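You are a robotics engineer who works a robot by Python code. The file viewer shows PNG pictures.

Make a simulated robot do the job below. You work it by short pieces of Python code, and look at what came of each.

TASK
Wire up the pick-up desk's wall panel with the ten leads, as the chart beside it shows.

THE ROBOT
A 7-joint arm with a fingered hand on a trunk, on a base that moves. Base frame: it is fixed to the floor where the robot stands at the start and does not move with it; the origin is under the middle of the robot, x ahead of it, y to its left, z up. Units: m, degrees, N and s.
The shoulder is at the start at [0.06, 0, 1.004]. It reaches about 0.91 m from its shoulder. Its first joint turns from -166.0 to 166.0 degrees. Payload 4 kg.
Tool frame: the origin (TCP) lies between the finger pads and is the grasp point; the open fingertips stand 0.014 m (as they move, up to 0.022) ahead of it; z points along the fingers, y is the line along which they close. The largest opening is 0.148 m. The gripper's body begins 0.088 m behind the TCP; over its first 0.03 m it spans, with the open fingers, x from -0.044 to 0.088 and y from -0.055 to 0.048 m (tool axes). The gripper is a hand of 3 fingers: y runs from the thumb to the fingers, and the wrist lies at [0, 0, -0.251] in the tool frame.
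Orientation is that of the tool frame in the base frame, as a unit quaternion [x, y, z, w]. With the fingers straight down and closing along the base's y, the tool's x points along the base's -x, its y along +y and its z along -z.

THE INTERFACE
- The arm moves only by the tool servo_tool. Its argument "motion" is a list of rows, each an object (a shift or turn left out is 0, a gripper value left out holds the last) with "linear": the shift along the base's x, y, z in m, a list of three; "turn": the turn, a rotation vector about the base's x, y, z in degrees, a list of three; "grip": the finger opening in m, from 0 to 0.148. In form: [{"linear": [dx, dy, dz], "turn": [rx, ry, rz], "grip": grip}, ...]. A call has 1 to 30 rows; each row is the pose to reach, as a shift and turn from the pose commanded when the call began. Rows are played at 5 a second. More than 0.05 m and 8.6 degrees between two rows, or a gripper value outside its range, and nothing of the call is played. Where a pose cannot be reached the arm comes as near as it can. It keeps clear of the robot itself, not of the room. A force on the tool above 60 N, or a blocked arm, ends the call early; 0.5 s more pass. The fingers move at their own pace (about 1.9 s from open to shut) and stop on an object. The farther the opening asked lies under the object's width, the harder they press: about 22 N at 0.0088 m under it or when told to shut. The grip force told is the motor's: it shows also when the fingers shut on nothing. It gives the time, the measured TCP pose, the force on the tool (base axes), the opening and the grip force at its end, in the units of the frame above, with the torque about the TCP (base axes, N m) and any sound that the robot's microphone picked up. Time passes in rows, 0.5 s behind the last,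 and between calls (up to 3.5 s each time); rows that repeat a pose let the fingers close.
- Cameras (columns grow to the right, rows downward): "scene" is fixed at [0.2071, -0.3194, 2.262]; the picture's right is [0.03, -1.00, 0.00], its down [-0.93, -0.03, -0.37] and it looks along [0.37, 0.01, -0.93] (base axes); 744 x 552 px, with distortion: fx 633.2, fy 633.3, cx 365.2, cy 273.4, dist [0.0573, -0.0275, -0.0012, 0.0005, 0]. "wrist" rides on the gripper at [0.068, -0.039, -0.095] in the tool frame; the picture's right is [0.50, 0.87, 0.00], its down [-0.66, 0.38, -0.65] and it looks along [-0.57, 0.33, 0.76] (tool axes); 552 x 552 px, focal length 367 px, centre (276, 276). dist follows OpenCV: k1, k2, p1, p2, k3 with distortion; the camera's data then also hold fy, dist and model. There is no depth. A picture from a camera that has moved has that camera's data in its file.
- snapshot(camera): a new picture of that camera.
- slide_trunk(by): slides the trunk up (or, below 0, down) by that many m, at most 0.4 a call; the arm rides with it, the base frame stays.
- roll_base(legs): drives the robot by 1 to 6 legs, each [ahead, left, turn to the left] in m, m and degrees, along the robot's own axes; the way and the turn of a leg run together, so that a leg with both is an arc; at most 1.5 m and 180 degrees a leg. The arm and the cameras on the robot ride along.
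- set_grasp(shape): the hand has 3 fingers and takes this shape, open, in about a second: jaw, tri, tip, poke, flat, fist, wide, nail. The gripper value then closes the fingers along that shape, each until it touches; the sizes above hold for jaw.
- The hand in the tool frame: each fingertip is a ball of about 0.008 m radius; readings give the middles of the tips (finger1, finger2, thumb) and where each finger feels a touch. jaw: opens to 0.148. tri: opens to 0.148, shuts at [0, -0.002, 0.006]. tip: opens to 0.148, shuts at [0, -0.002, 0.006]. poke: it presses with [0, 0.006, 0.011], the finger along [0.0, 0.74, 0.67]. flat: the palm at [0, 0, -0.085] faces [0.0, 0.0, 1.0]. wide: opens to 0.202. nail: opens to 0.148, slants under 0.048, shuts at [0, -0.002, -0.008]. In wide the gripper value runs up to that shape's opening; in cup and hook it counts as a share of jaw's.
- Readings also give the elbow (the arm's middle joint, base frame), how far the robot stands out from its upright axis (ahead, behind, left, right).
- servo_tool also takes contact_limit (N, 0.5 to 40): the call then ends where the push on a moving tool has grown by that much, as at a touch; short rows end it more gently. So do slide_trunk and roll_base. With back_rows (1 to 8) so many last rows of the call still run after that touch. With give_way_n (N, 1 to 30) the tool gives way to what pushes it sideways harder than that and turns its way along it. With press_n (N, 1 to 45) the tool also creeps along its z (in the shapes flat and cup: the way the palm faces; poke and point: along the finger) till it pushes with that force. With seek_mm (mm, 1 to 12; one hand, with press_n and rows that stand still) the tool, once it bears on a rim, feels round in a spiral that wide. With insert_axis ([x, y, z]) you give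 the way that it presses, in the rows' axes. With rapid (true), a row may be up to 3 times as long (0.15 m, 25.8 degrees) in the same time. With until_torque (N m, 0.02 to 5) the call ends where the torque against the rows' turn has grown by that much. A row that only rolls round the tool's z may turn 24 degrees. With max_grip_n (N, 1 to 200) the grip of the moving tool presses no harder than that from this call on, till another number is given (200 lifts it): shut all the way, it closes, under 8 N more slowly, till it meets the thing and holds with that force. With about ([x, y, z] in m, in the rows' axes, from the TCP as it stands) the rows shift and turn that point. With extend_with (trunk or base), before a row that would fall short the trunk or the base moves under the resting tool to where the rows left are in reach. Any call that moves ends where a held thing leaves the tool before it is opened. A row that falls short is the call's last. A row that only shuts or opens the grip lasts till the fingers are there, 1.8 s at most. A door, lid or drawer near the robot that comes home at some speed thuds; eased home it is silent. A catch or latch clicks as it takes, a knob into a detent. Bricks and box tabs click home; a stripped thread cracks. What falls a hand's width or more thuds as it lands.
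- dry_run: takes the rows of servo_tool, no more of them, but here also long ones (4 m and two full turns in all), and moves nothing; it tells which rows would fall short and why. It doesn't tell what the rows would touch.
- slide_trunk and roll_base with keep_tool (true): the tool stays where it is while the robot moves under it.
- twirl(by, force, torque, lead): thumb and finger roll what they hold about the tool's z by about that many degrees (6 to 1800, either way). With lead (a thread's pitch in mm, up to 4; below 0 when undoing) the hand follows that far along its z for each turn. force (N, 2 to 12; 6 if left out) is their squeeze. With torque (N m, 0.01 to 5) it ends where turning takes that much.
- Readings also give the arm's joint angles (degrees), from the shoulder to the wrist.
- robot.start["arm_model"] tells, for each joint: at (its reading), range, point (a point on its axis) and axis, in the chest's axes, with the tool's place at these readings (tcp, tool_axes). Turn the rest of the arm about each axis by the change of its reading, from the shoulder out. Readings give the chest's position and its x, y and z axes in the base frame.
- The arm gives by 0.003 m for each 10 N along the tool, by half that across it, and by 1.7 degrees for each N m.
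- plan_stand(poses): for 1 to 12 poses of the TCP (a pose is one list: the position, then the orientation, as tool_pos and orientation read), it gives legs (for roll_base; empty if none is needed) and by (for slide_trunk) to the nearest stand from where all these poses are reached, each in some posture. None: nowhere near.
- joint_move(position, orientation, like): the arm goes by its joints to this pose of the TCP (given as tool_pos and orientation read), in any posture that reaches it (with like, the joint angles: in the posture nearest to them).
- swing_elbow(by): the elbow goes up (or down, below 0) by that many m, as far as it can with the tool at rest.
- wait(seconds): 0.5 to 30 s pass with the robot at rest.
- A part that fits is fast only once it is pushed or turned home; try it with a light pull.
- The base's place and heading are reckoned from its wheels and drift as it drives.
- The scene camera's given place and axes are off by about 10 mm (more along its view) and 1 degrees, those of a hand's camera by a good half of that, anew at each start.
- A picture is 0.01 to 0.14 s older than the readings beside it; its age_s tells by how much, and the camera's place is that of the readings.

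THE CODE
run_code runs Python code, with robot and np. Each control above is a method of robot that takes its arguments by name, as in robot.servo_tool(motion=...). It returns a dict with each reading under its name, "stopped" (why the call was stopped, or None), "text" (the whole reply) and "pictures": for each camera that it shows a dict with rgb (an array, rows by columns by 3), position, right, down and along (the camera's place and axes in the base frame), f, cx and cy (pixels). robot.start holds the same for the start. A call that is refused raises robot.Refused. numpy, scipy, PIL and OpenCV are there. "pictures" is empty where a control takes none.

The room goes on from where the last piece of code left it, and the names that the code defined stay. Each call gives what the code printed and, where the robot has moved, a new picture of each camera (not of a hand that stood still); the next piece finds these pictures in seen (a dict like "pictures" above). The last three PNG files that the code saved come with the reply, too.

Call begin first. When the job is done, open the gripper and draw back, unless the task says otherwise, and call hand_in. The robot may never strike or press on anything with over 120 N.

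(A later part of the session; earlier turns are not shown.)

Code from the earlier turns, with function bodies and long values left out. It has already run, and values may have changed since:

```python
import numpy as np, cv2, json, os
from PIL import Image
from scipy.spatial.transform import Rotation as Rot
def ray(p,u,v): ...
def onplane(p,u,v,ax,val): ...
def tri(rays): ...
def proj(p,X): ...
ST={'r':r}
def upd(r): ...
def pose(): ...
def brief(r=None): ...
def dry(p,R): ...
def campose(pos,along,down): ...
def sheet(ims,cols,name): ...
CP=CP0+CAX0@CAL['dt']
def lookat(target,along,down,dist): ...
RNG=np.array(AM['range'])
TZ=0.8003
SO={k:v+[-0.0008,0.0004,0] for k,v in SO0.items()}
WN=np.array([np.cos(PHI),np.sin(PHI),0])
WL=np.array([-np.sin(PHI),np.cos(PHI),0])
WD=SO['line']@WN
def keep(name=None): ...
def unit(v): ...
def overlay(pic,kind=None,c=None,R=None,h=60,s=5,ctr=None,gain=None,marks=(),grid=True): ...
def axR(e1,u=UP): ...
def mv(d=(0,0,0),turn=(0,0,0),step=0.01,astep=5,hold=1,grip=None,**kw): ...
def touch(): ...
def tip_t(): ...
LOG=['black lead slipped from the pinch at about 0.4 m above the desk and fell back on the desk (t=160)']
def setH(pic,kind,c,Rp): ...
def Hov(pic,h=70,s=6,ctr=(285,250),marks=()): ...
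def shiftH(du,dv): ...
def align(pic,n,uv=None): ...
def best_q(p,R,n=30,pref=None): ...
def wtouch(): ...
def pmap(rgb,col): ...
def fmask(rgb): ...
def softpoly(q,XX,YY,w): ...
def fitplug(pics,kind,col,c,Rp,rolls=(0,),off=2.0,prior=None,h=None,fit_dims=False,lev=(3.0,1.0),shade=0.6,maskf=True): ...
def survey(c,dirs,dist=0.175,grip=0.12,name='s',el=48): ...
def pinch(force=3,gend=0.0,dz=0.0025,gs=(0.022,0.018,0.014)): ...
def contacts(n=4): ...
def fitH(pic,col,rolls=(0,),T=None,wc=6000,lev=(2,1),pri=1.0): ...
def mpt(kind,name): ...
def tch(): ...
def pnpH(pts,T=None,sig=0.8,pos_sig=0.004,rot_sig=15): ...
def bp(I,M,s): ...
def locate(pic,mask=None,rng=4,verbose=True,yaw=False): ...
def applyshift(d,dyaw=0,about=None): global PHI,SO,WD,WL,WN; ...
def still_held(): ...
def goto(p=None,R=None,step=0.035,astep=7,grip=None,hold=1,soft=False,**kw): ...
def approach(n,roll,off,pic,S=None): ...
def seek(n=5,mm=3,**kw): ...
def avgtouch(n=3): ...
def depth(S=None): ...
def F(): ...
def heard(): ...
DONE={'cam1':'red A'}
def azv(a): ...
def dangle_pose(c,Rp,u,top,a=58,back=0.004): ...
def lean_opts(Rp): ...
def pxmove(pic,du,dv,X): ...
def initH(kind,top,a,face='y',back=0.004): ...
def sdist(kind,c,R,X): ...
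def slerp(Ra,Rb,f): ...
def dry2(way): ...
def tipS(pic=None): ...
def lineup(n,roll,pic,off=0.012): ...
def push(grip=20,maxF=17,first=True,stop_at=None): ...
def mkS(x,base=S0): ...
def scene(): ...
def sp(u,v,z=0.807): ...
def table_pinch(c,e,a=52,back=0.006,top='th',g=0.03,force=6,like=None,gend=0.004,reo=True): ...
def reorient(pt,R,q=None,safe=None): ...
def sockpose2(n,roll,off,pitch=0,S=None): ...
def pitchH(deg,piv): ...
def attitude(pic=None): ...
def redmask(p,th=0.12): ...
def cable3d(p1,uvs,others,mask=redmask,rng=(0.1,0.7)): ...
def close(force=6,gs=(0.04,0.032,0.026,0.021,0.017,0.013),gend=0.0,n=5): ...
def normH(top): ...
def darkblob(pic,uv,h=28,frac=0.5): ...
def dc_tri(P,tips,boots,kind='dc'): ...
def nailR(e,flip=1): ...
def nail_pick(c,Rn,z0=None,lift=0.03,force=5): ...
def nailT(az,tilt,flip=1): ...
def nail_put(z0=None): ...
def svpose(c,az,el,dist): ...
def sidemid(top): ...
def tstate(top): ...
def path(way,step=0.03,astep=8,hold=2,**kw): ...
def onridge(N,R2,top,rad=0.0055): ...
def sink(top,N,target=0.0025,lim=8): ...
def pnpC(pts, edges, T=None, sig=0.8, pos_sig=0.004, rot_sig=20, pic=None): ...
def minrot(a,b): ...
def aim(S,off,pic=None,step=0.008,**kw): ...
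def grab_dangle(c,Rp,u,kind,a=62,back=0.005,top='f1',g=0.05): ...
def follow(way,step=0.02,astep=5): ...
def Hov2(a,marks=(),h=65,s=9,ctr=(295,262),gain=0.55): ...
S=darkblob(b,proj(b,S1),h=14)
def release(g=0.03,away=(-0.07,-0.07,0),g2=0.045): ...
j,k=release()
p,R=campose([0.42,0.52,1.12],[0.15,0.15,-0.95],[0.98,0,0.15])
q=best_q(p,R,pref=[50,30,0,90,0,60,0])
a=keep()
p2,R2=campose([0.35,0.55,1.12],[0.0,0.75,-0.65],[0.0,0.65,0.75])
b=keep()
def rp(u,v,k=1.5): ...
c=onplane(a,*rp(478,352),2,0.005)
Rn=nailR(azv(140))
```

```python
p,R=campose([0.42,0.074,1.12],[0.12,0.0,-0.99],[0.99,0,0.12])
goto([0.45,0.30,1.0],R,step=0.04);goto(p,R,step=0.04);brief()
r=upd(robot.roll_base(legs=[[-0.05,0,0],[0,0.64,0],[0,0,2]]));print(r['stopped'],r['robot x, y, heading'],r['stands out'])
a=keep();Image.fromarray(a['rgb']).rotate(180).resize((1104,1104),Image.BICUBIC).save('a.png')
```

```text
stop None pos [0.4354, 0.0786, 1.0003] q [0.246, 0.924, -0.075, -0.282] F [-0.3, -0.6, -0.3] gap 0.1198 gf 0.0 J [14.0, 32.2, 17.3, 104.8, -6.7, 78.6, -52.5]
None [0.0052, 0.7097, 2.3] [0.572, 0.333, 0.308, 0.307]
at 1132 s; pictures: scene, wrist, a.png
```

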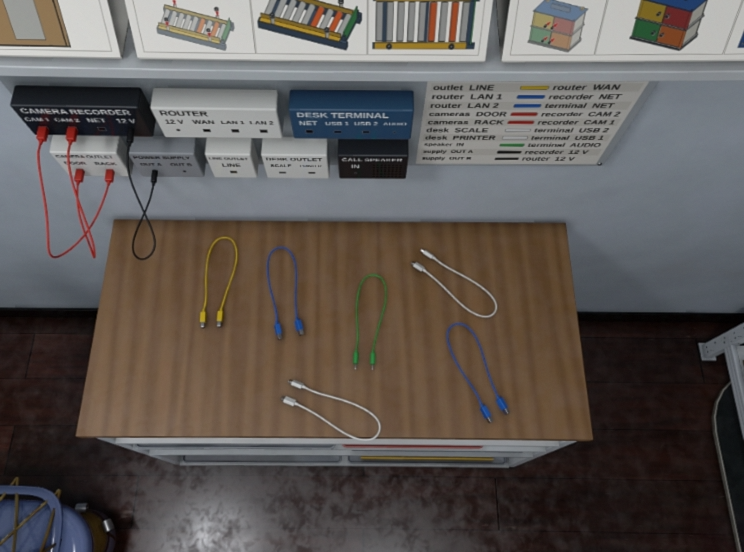

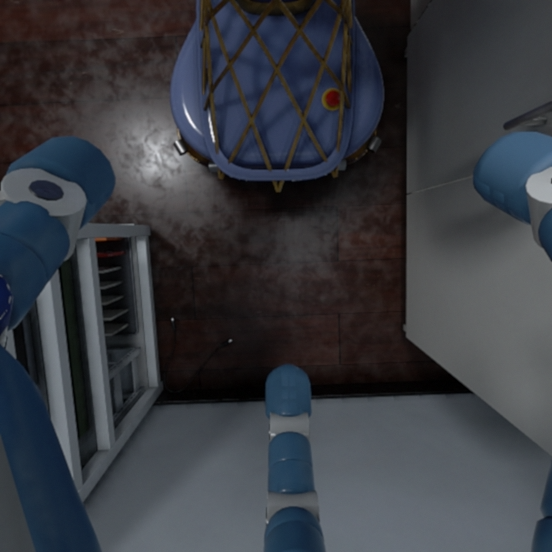

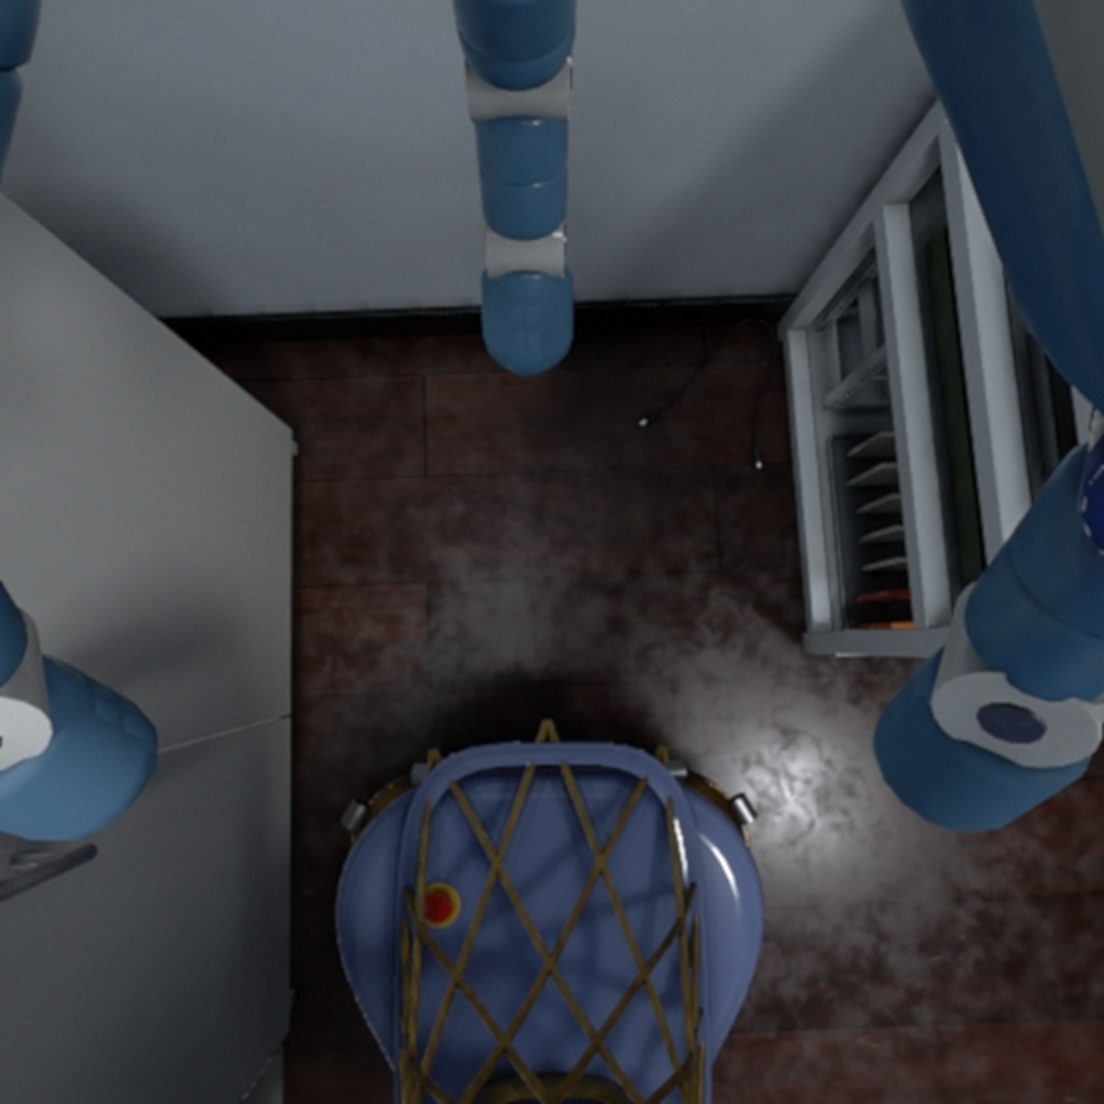

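```python
r=upd(robot.roll_base(legs=[[0.20,0,0]]));print(r['stopped'],r['robot x, y, heading'],r['stands out'],r['elbow'])
cF=onplane(a,*rp(655,413,2),2,0.005);print(cF)
p,R=lookat(cF,[0.3,-0.15,-0.94],[0.9,-0.3,0.3],0.5);print(p)
goto(p+[0,0,0.5],R,step=0.03);brief();print(ST['r']['elbow'])
r=upd(robot.slide_trunk(by=-0.3));r=upd(robot.slide_trunk(by=-0.2));brief();print(r['elbow'],r['trunk travel left (down, up)'],r['stands out'])
a=keep();overlay(a,ctr=(276,276),h=150,s=3,gain=0.5,marks=[cF]).save('a.png')
```

```text
None [0.2088, 0.7229, 2.5] [0.572, 0.32, 0.308, 0.309] [0.4729, 0.6956, 1.4107]
[0.728  0.5704 0.005 ]
[0.6175 0.632  0.3632]
stop None pos [0.616, 0.6323, 0.8639] q [0.413, 0.891, -0.041, -0.185] F [-0.9, 1.1, -0.5] gap 0.1198 gf 0.1 J [22.8, 45.2, 7.8, 105.1, -7.8, 52.1, -48.0]
[0.5161, 0.6383, 1.358]
stop None pos [0.6172, 0.6317, 0.3651] q [0.412, 0.892, -0.042, -0.183] F [-0.5, -0.1, -0.3] gap 0.1198 gf 0.1 J [23.0, 45.3, 8.2, 105.1, -8.2, 52.0, -47.7]
[0.5153, 0.6351, 0.8565] [-0.081, 0.509] [0.552, 0.32, 0.308, 0.309]
at 1143 s; pictures: scene, wrist, a.png
```

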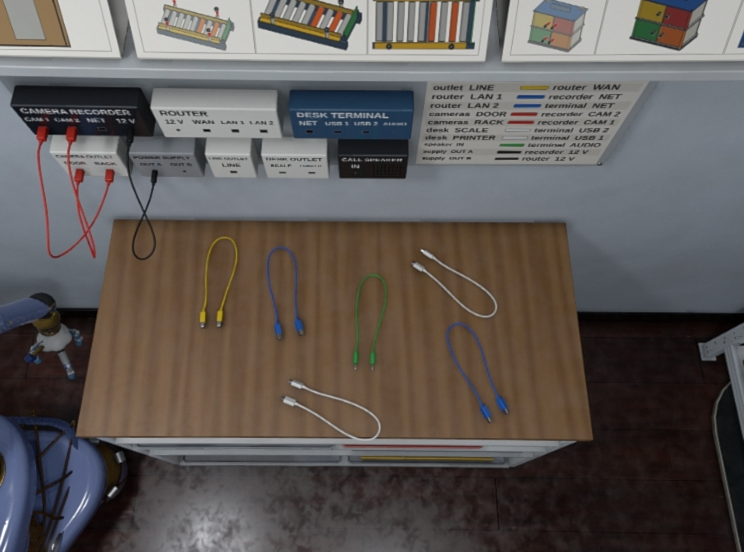

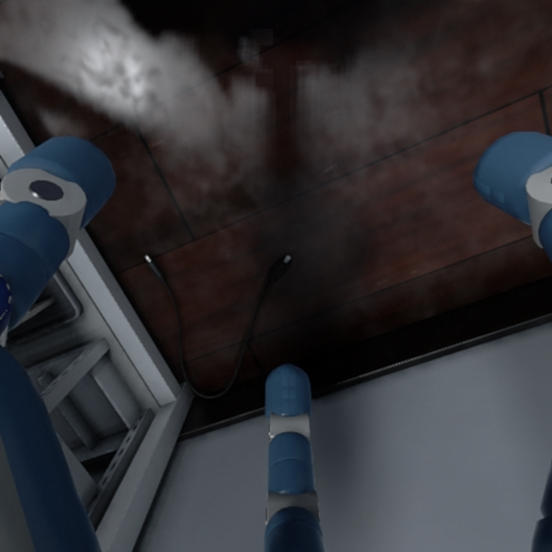

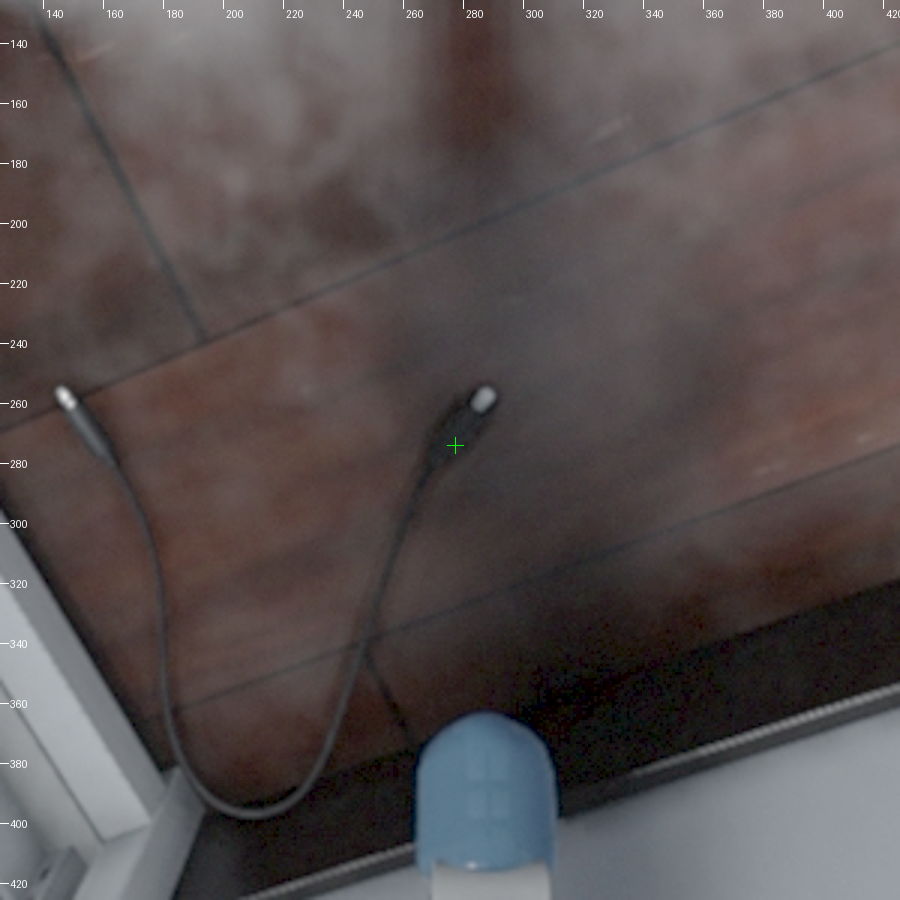

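```python
cF=onplane(a,279,268,2,0.0055);r=upd(robot.slide_trunk(by=-0.06))
P=[]
for az,el in ((-50,68),(15,62)):
    p,R=svpose(cF,az,el,0.21);print(p,dry(p,R).split('\n')[0]);goto(p,R,hold=2,grip=0.10);P.append(keep());print(ST['r']['elbow'],ST['r']['joint angles'])
sheet([overlay(p,ctr=proj(p,cF),h=60,s=6,gain=0.45) for p in P],2,'a.png')
```

```text
[0.704  0.6033 0.0896] every row is in reach
[0.5748, 0.5869, 0.5913] [27.0, 83.2, 6.5, 68.3, 3.2, 46.1, -36.0]
[0.6799 0.5704 0.0858] every row is in reach
[0.5815, 0.6094, 0.6184] [23.0, 78.6, 5.6, 80.1, -23.2, 34.1, -73.5]
at 1149 s; pictures: scene, wrist, a.png
```

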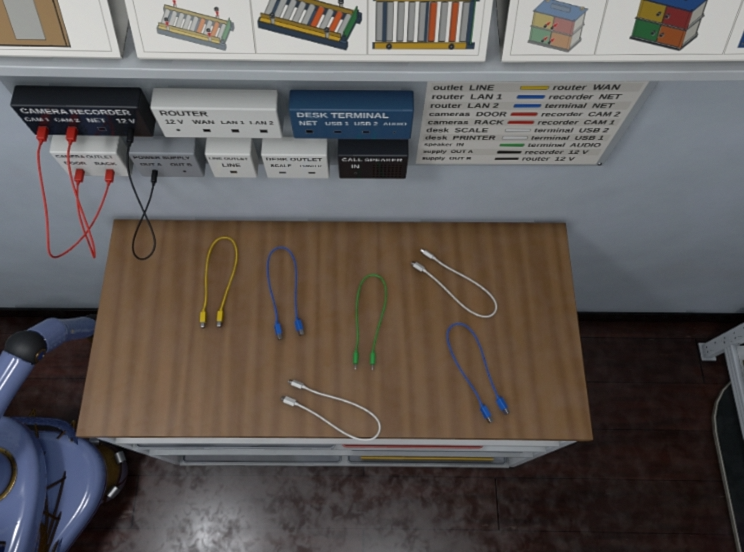

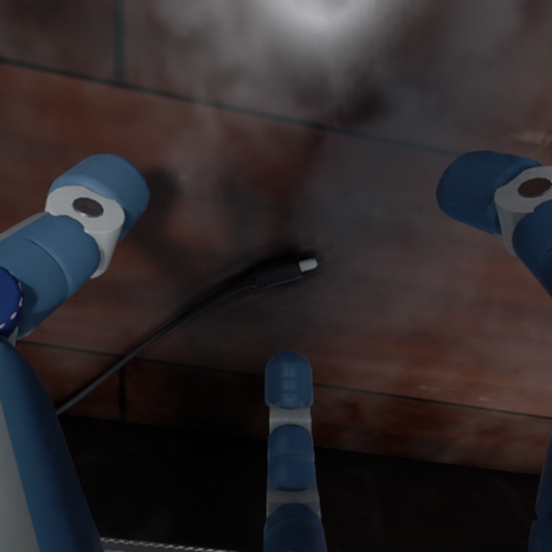

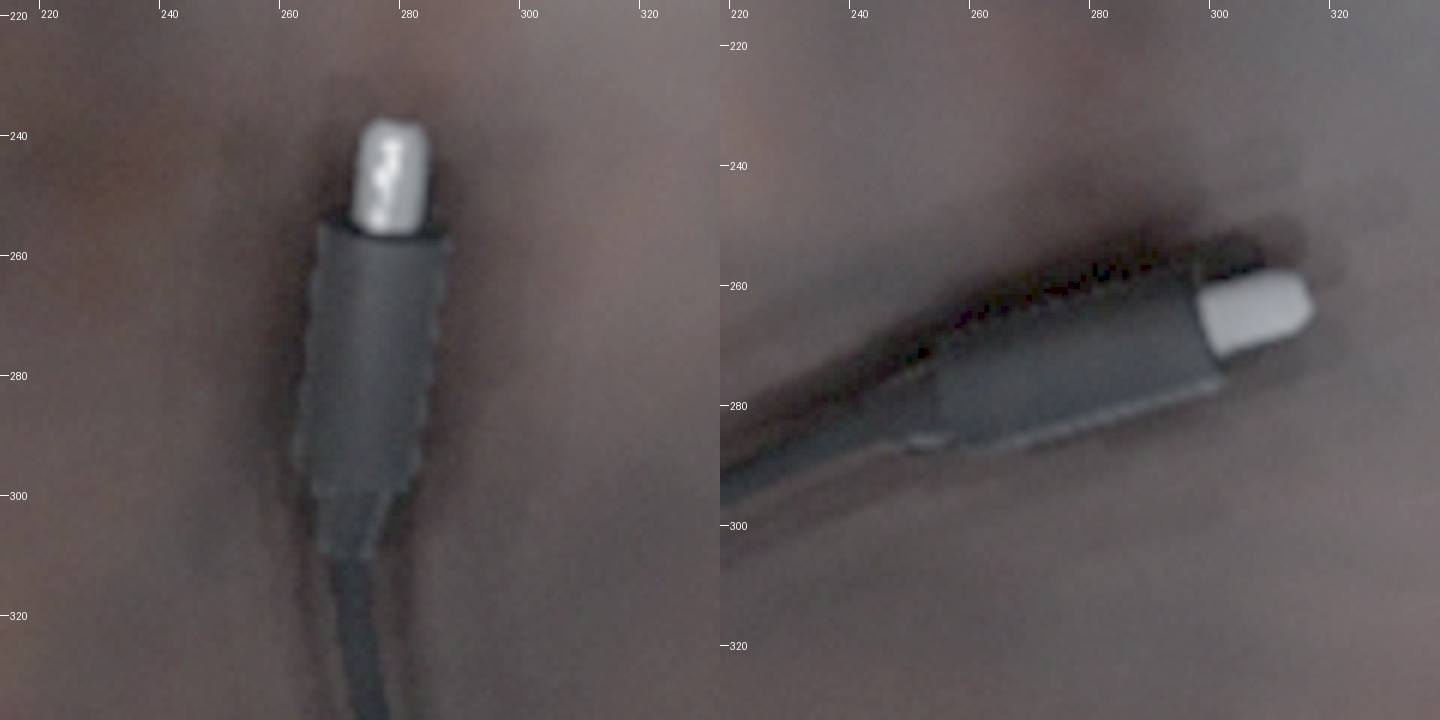

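```python
c,e=dc_tri(P,[(279,242),(312.5,263)],[(271,309),(241,283)])
Rn=nailR(e);print(dry([c[0],c[1],0.0],Rn).split('\n')[0])
goto([c[0],c[1],0.08],Rn,grip=0.05)
r=upd(robot.set_grasp(shape='nail'));r=upd(robot.servo_tool(motion=[{'grip':0.022}]*8))
ims=nail_pick(c,Rn,z0=c[2]-0.0058)
sheet([overlay(p,'dc',c,axR(e),h=80,s=3,ctr=(290,285),gain=0.5) for p in ims],3,'a.png');brief()
```

```text
tip [0.7095 0.593  0.0035] boot [0.7343 0.5567 0.0002] len 0.044 err [0.0004 0.0004] [0.0008 0.0008] az 124.3
every row is in reach
z 0.00547142521982961 None
tips [[0.0156, 0.0088, -0.0087], [-0.0159, 0.0089, -0.0089], [0.0001, -0.0192, -0.0077]] touch [[0.015, 0.0095, -0.0009], [-0.0157, 0.009, -0.0006], [0.0001, -0.0185, -0.0016]] gap 0.0222 gf 0.0 F [-1.0, -0.5, 4.6] [-0.01, 0.14, 0.65] stop None
z 0.0023634389592550103
tips [[0.0123, 0.0075, -0.0103], [-0.0121, 0.0071, -0.0088], [0.0007, -0.0154, -0.0095]] touch [[0.0115, 0.0006, -0.009], [-0.009, 0.0028, -0.0071], [0.0, -0.0119, -0.0055]] gap 0.0158 gf 5.0 F [-0.7, 0.3, 2.1] [-0.57, -0.01, 2.6] stop None
z 0.0018634389592550103
tips [[0.0124, 0.0069, -0.0092], [-0.0121, 0.0071, -0.0088], [-0.0001, -0.0153, -0.0077]] touch [[0.0117, 0.0011, -0.0088], [-0.0099, 0.0024, -0.0076], [0.0008, -0.0096, -0.0081]] gap 0.0152 gf 2.9 F [0.5, -0.3, 0.6] None stop None
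stop None pos [0.7267, 0.5776, 0.0261] q [0.465, 0.885, -0.001, -0.001] F [0.5, -0.3, 0.6] gap 0.0152 gf 2.9 J [21.8, 86.9, 2.7, 72.7, -8.1, 20.7, -46.2]
at 1163 s; pictures: scene, wrist, a.png
```

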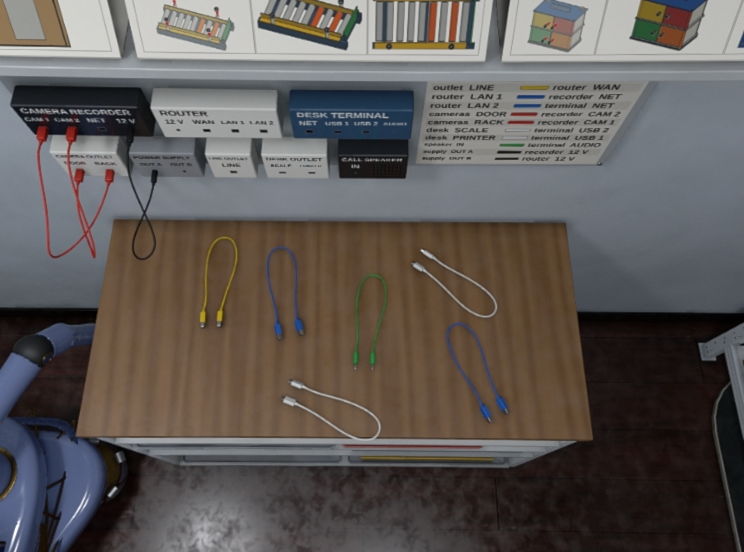

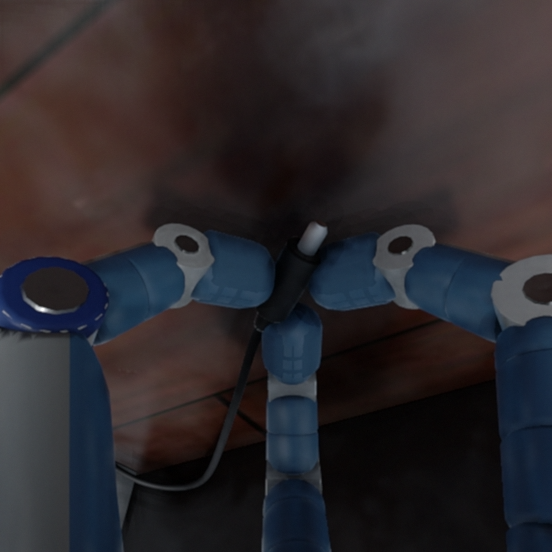

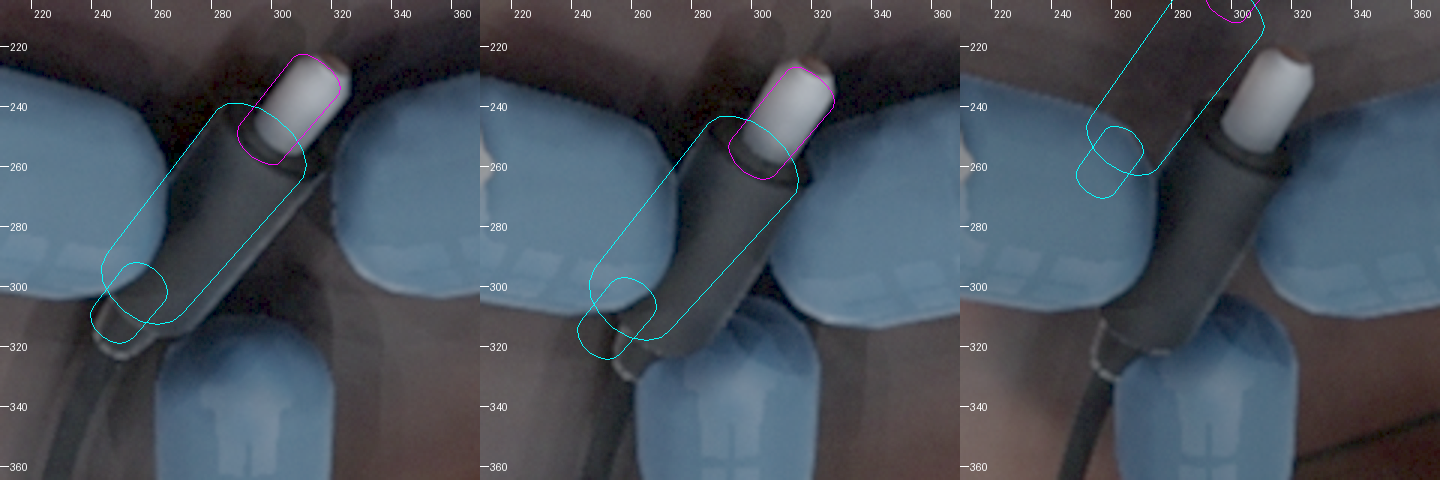

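```python
def nailP(az,pitch):
    R=nailR(azv(az));return Rot.from_rotvec(R.apply([0,1,0])*np.radians(pitch)*(1 if (Rot.from_rotvec(R.apply([0,1,0])*0.1)*R).apply([1,0,0])[2]>0 else -1))*R
way=[(np.array([0.72,0.59,0.12]),nailP(145,5)),(np.array([0.71,0.60,0.28]),nailP(175,25)),(np.array([0.70,0.61,0.45]),nailP(180,40))]
print(dry2(way));follow(way,step=0.018,astep=4)
r=upd(robot.slide_trunk(by=0.2));touch();print(r['elbow'],r['tool_pos'])
```

```text
every row is in reach
[[11.1, 1.0, -7.7], [-9.1, 2.9, -7.4], [0.8, -9.4, -7.0]] 2.8 0.0144 [-0.5 -0.1 -1.3]
[[11.4, 0.8, -8.3], [-10.1, 3.4, -7.1], [0.7, -9.3, -6.6]] 3.0 0.0144 [-1.  -0.1 -0.3]
stop stopped in row 8: the arm was blocked; the commanded pose is now the measured one pos [0.6882, 0.6029, 0.3752] q [0.019, 0.955, 0.006, -0.295] F [0.0, 0.2, -0.6] gap 0.0137 gf 3.9 J [25.2, 56.9, 18.2, 71.2, -18.5, 89.1, -89.6]
Traceback (most recent call last):
  File "code177", line 4, in <module>
    print(dry2(way));follow(way,step=0.018,astep=4)
                     ~~~~~~^^^^^^^^^^^^^^^^^^^^^^^^
  File "code167", line 3, in follow
    goto(p,R,step=step,astep=astep,hold=1);print([np.round(t*1000,1).tolist() for t in tch()],ST['r']['gripper_force'],ST['r']['finger_gap'],F())
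    ~~~~^^^^^^^^^^^^^^^^^^^^^^^^^^^^^^^^^^
  File "code60", line 14, in goto
    brief();raise RuntimeError('STOPPED '+r['stopped'])
            ^^^^^^^^^^^^^^^^^^^^^^^^^^^^^^^^^^^^^^^^^^^
RuntimeError: STOPPED stopped in row 8: the arm was blocked; the commanded pose is now the measured one
at 1170 s; hardest press of base, trunk or arm so far: 56 N; pictures: scene, wrist
```

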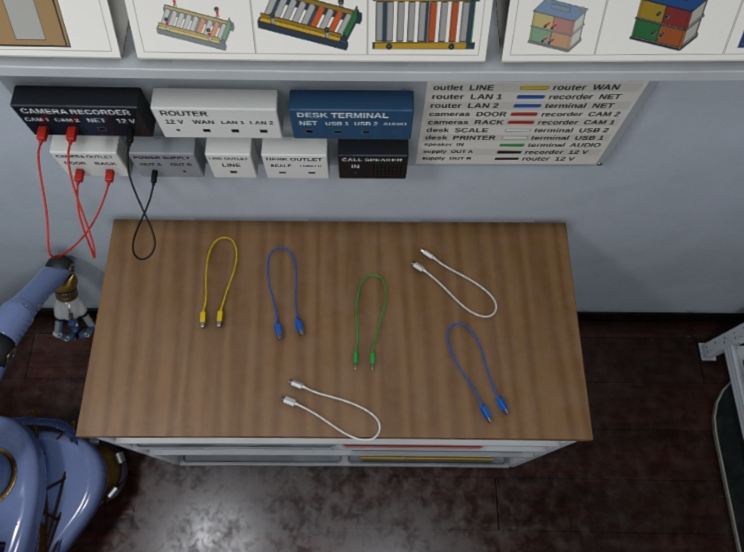

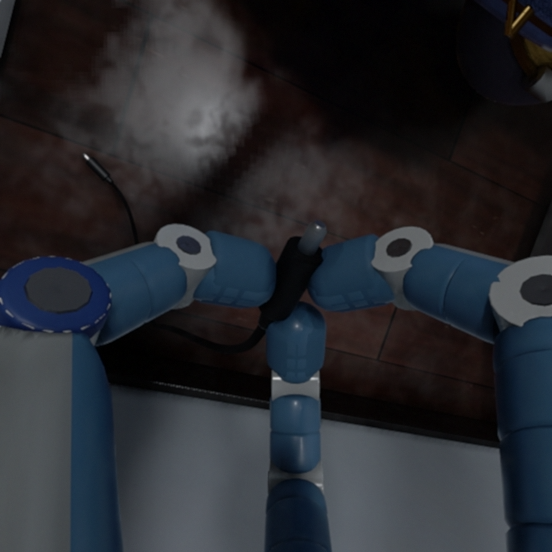

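```python
LOG.append('wrist bumped the wall (56 N) while lifting the floor lead, my wrong pitch direction (t=1170)')
def wallgap(X):
    # gap to wall, or to the box fronts where there are boxes
    d=WD-X@WN;t=(X-SO['line'])@WL
    return d if (-0.42<t<0.42 and 1.04<X[2]<1.42) else d+0.045
def clear(p,R,verbose=False):
    out=[]
    for nm,off,rad in (('wrist',[0,0,-0.251],0.07),('hand',[0,0,-0.13],0.055),('cam',CP,0.03)):
        X=p+R.apply(off);g=wallgap(X)-rad;sh=(1.62-X[2]-rad) if X[0]+rad>0.68 else 1
        dz=(X[2]-TZ-rad) if (X[0]+rad>0.36 and -0.85<X[1]<0.37+rad) else 1
        out.append((min(g,sh,dz),nm,X.round(3)))
    m=min(out,key=lambda t:t[0])
    if verbose: print(np.round(p,3),'least gap',round(m[0],3),m[1],m[2])
    return m[0]
_goto0=goto
def goto(p=None,R=None,chk=True,**kw):
    if chk:
        p0,R0=pose();pt=p0 if p is None else np.array(p,float);Rt=R0 if R is None else R;g0=clear(p0,R0)
        for f in np.linspace(0.1,1,10):
            g=clear(p0+(pt-p0)*f,slerp(R0,Rt,f))
            if g<0.005 and g<g0-0.002: clear(p0+(pt-p0)*f,slerp(R0,Rt,f),True);raise RuntimeError('too close')
    return _goto0(p,R,**kw)
clear(*pose(),True)
way=[(np.array([0.67,0.60,0.38]),nailP(180,15)),(np.array([0.68,0.60,0.46]),nailP(190,0))]
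for p,R in way: clear(p,R,True)
follow(way,step=0.015,astep=4);brief();print(ST['r']['elbow'])
```

```text
[0.688 0.603 0.375] least gap -0.033 wrist [0.83  0.597 0.582]
[0.67 0.6  0.38] least gap 0.062 wrist [0.735 0.6   0.622]
[0.68 0.6  0.46] least gap 0.117 wrist [0.68  0.6   0.711]
[[11.1, 0.7, -8.1], [-8.6, 3.3, -7.0], [0.5, -10.7, -6.8]] 3.6 0.0137 [ 0.3 -0.   0.3]
[[11.3, 1.1, -7.3], [-9.2, 2.7, -7.2], [0.6, -10.8, -6.7]] 3.5 0.0136 [-0.1 -0.1 -0.3]
stop None pos [0.6813, 0.6006, 0.4603] q [-0.09, 0.996, 0.001, -0.003] F [-0.1, -0.1, -0.3] gap 0.0136 gf 3.5 J [41.5, 24.5, 28.0, 106.2, -14.0, 53.0, -104.9]
[0.4027, 0.6296, 0.8792]
at 1177 s; hardest press of base, trunk or arm so far: 56 N; pictures: scene, wrist
```

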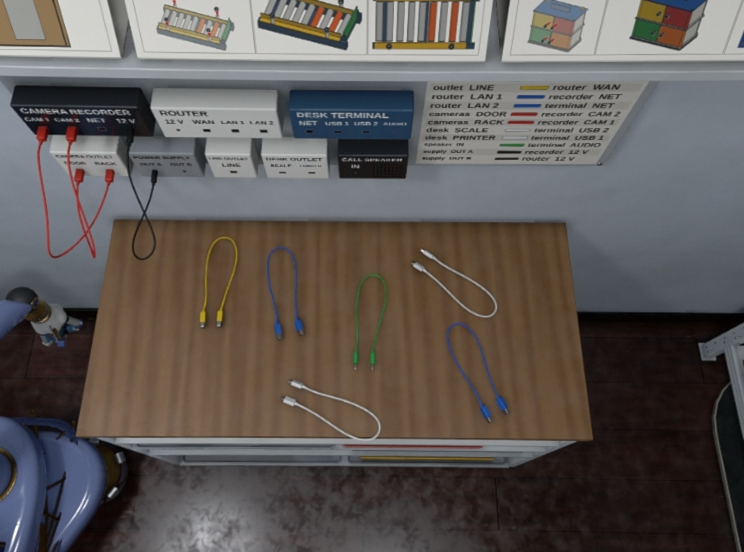

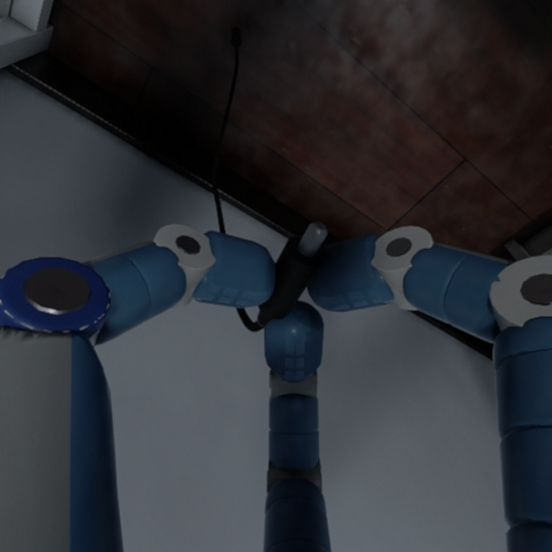

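```python
r=upd(robot.slide_trunk(by=0.3));r=upd(robot.slide_trunk(by=0.25));touch();print(r['tool_pos'],r['elbow'],r['trunk travel left (down, up)'])
r=upd(robot.roll_base(legs=[[-0.21,0,0]]));print(r['stopped'],r['robot x, y, heading'],r['tool_pos'])
way=[(np.array([0.50,0.60,1.15]),nailP(215,0)),(np.array([0.51,0.58,1.32]),nailT(-110,20))]
for p,R in way: clear(p,R,True)
print(dry2(way));follow(way,step=0.02,astep=4);brief();print(ST['r']['elbow'],ST['r']['stands out'])
```

```text
tips [[0.0117, 0.0071, -0.0095], [-0.0118, 0.0079, -0.0093], [-0.0003, -0.0161, -0.0077]] touch [[0.0117, 0.0005, -0.0071], [-0.0097, 0.0029, -0.0055], [0.0013, -0.0104, -0.0069]] gap 0.0145 gf 3.8 F [0.4, -0.5, -0.2] None stop None
[0.6808, 0.5992, 1.0095] [0.406, 0.6309, 1.4275] [-0.571, 0.019]
None [-0.003, 0.716, 2.4] [0.4729, 0.5925, 1.0112]
[0.5  0.6  1.15] least gap 0.296 wrist [0.5   0.6   1.401]
[0.51 0.58 1.32] least gap 0.343 cam [0.498 0.513 1.419]
every row is in reach
[[10.4, 0.5, -7.7], [-7.5, 1.9, -6.5], [0.8, -10.5, -6.8]] 3.1 0.0138 [-0.8 -0.3 -0.5]
[[10.9, 0.6, -8.8], [-7.6, 1.9, -6.7], [1.3, -9.5, -6.7]] 3.4 0.0141 [-0.3 -0.2 -0.6]
stop None pos [0.5107, 0.5804, 1.3193] q [-0.563, 0.808, -0.14, 0.101] F [-0.3, -0.2, -0.6] gap 0.0141 gf 3.4 J [51.0, 8.6, 38.5, 73.3, -8.0, 80.3, -171.1]
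[0.1253, 0.6729, 1.464] [0.561, 0.333, 0.308, 0.312]
at 1194 s; hardest press of base, trunk or arm so far: 56 N; pictures: scene, wrist
```

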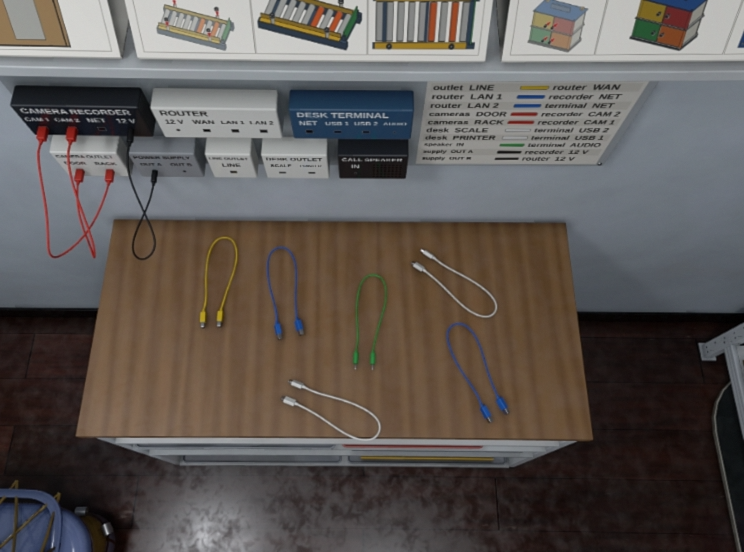

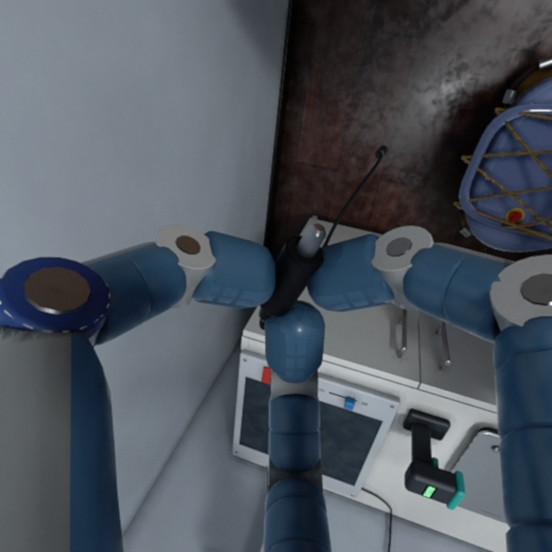

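```python
print(RNG.tolist())
p=np.array([0.48,0.58,1.31])
way=[(p,nailP(az,0)) for az in (200,130,60,-10,-60)]
print(dry2(way));follow(way,step=0.02,astep=7);brief()
r=upd(robot.roll_base(legs=[[0,-0.42,0]]));print(r['stopped'],r['robot x, y, heading'],r['tool_pos']);touch()
a=keep();sc=scene()
```

```text
[[-164.0, 164.0], [-84.0, 118.0], [-147.0, 147.0], [2.0, 147.0], [-164.0, 164.0], [-115.0, 115.0], [-172.0, 172.0]]
would fall short: row 14, 15, 16, 17, 18, 19, 20, 21, 22, 23 (row 14: joint 6, 7 at its end (1 is at the shoulder); short by 0.002 m and 130.0 degrees; another posture of the arm reaches the last pose; with extend_with the robot looks for a place from which the rows are in reach)
[[9.8, 1.0, -7.0], [-7.7, 1.0, -4.6], [0.6, -10.8, -6.9]] 5.3 0.014 [ 0.1  0.2 -0.5]
[[10.1, 0.9, -7.5], [-8.2, 1.0, -5.0], [-0.1, -10.0, -7.3]] 4.6 0.014 [ 0.4  0.2 -0.4]
[[10.2, 1.3, -8.8], [-8.1, 1.5, -4.1], [1.2, -9.5, -6.7]] 4.3 0.014 [ 0.3  0.3 -0.5]
[[9.8, 1.4, -7.9], [-7.6, 1.6, -5.0], [0.6, -9.6, -6.4]] 5.3 0.014 [-0.4  0.  -0.4]
[[9.8, 1.4, -8.3], [-8.3, 0.9, -4.2], [1.5, -10.7, -6.8]] 4.7 0.014 [-0.6 -0.9 -0.5]
stop None pos [0.478, 0.5792, 1.3113] q [0.865, -0.501, 0.002, -0.001] F [-0.6, -0.9, -0.5] gap 0.014 gf 4.7 J [16.0, 18.5, -6.8, 56.8, 2.3, 104.7, 130.7]
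None [0.0135, 0.2972, 2.5] [0.4962, 0.1665, 1.3111]
tips [[0.011, 0.0068, -0.009], [-0.0109, 0.0073, -0.0093], [0.0003, -0.0151, -0.0076]] touch [[0.0106, 0.0011, -0.0088], [-0.0079, 0.001, -0.0048], [0.0015, -0.0096, -0.0066]] gap 0.0135 gf 5.2 F [-0.5, 0.8, 0.3] None stop None
at 1212 s; hardest press of base, trunk or arm so far: 56 N; pictures: scene, wrist
```

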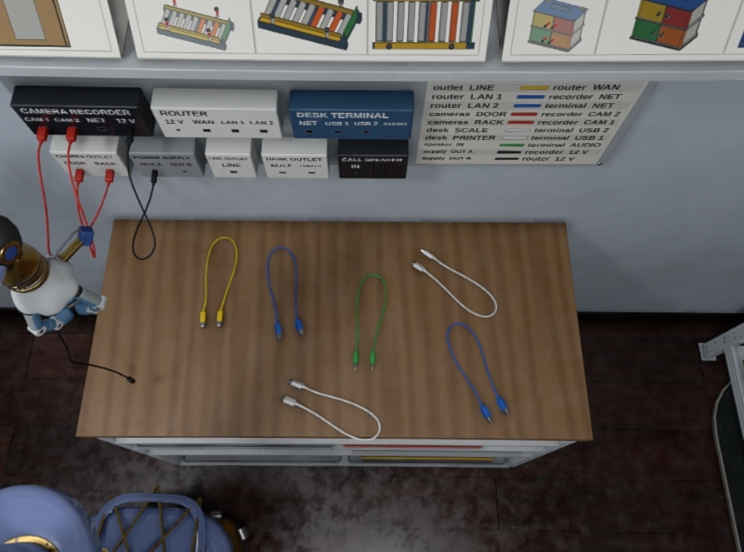

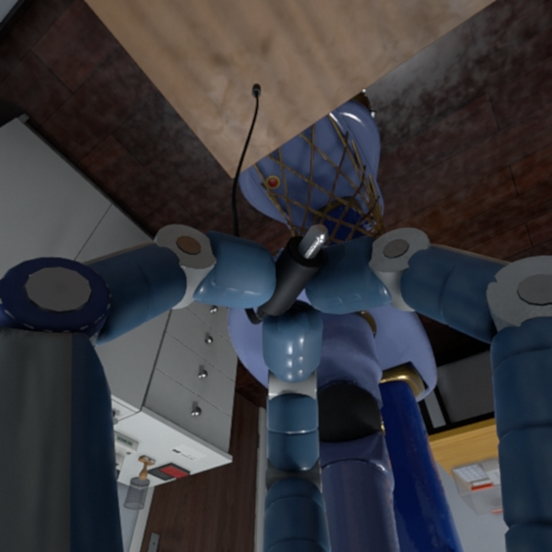

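```python
X,e_=tri([ray(a,256,90),ray(sc,132,380)]);print(X,e_)
way=[(np.array([0.53,0.19,1.30]),nailP(-65,0)),(np.array([0.53,0.19,1.25]),nailP(-70,0)),(np.array([0.50,0.10,1.12]),nailP(-75,0)),(np.array([0.49,0.02,0.97]),nailP(-60,0)),(np.array([0.53,-0.02,0.86]),nailP(-40,0))]
print(dry2(way));follow(way,step=0.025,astep=6)
```

```text
[0.4671 0.2206 0.8802] [0.002422792252572659, 0.002422792252572692]
every row is in reach
[[10.4, 1.0, -7.7], [-8.0, 1.8, -5.1], [1.5, -10.8, -6.7]] 5.0 0.0138 [ 0.9  0.6 -0.2]
[[9.7, 1.3, -8.4], [-8.4, 1.3, -5.2], [0.7, -10.3, -7.2]] 5.5 0.0138 [-1.   0.8 -0.3]
[[10.3, 0.7, -8.2], [-10.1, 1.1, -5.6], [1.1, -9.4, -6.8]] 4.2 0.0137 [-0.4  0.3  0.2]
[[9.6, 0.0, -7.6], [-9.7, 0.9, -4.0], [1.0, -10.6, -7.5]] 5.2 0.0137 [ 0.4 -0.4  0.3]
[[10.4, 0.8, -7.3], [-8.9, 0.9, -4.7], [1.3, -8.2, -7.2]] 5.2 0.014 [1.2 0.2 0.8]
at 1220 s; hardest press of base, trunk or arm so far: 56 N; pictures: scene, wrist
```

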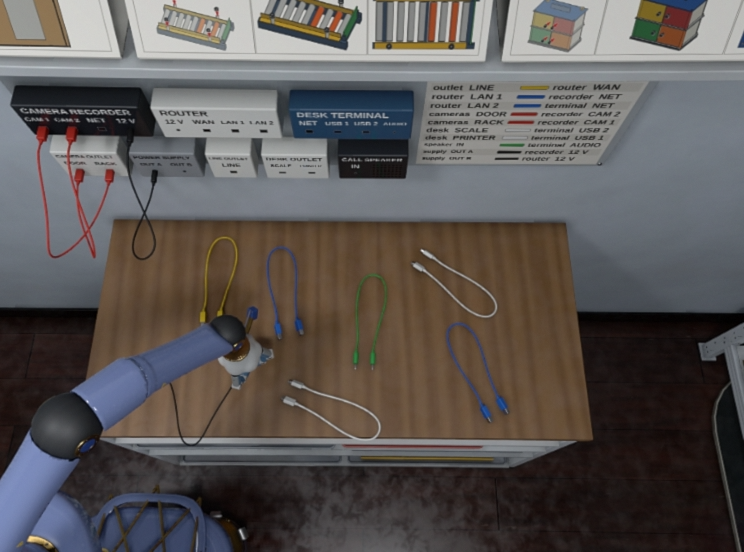

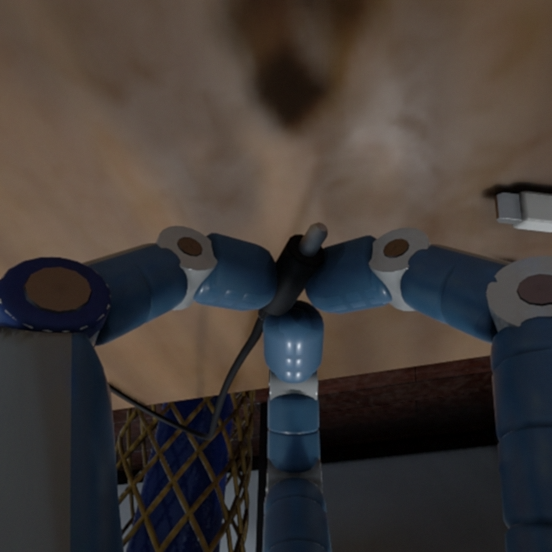

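```python
goto([0.56,0.0,0.83],nailP(-30,0),step=0.015)
i=nail_put();a=keep();LOG.append('floor lead fetched and laid on the desk (t=1225)')
goto(pose()[0]+[0,0,0.08]);upd(robot.set_grasp(shape='jaw'))
r=upd(robot.roll_base(legs=[[0.03,-0.18,-1.5]]));print(r['stopped'],r['robot x, y, heading'],r['tool_pos'])
cU=np.array([0.595,0.03,0.807])
p,R=svpose(cU,-50,55,0.2)
reorient(p,R,best_q(p,R,pref=[-10,40,-10,100,0,50,-30]),safe=[0.52,0.0,0.98])
P=survey(cU,[(-50,55),(5,55),(55,55)],dist=0.19);brief()
sheet([overlay(p,ctr=proj(p,cU),h=165,s=2) for p in P],3,'a.png')
```

```text
z 0.0015999999999999348
None [0.0493, 0.1207, 1.2] [0.5896, -0.1879, 0.9434]
J [11.5, 27.6, -10.2, 104.6, 9.5, 53.9, -35.8] 
stop None pos [0.5697, 0.0027, 0.8658] q [-0.221, 0.974, -0.036, -0.038] F [1.0, 0.1, 0.1] gap 0.1201 gf 0.0 J [21.0, 44.9, 11.0, 98.5, -20.5, 41.3, -111.5]
at 1246 s; hardest press of base, trunk or arm so far: 56 N; pictures: scene, wrist, a.png
```

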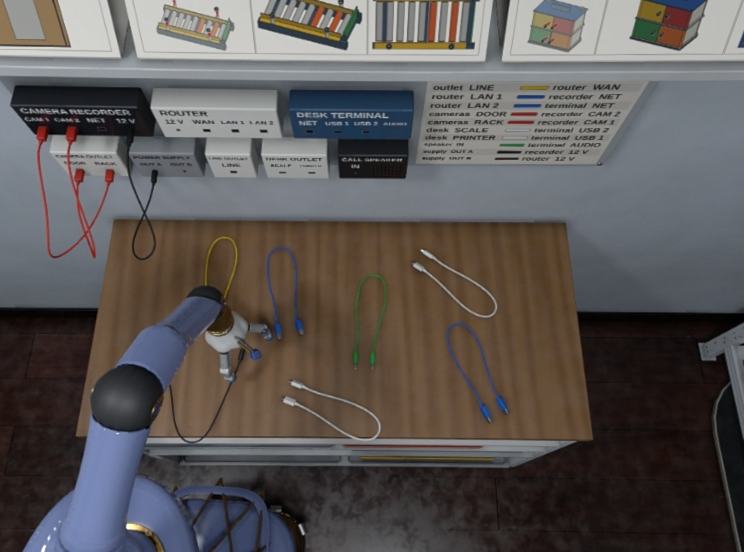

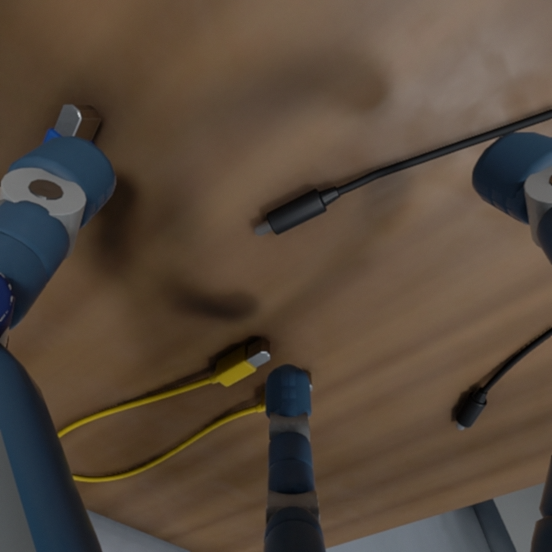

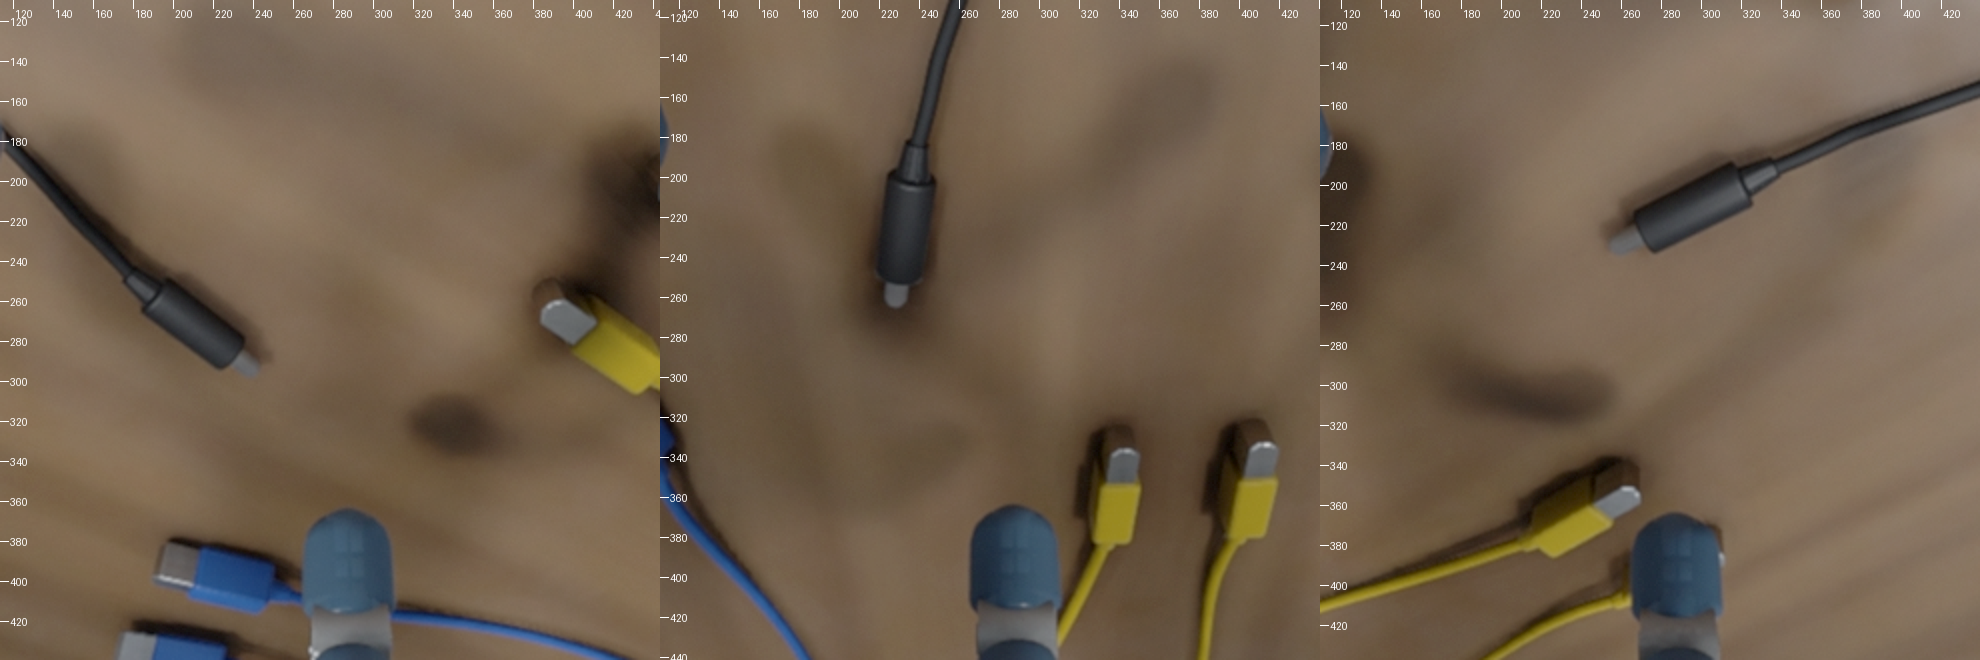

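```python
cK0=onplane(P[1],232,225,2,0.806);cY0=onplane(P[1],339,365,2,0.812)
sheet([overlay(p,ctr=proj(p,c_),h=52,s=6) for c_ in (cK0,cY0) for p in P],3,'a.png')
```

```text
at 1246 s; hardest press of base, trunk or arm so far: 56 N; pictures: a.png
```

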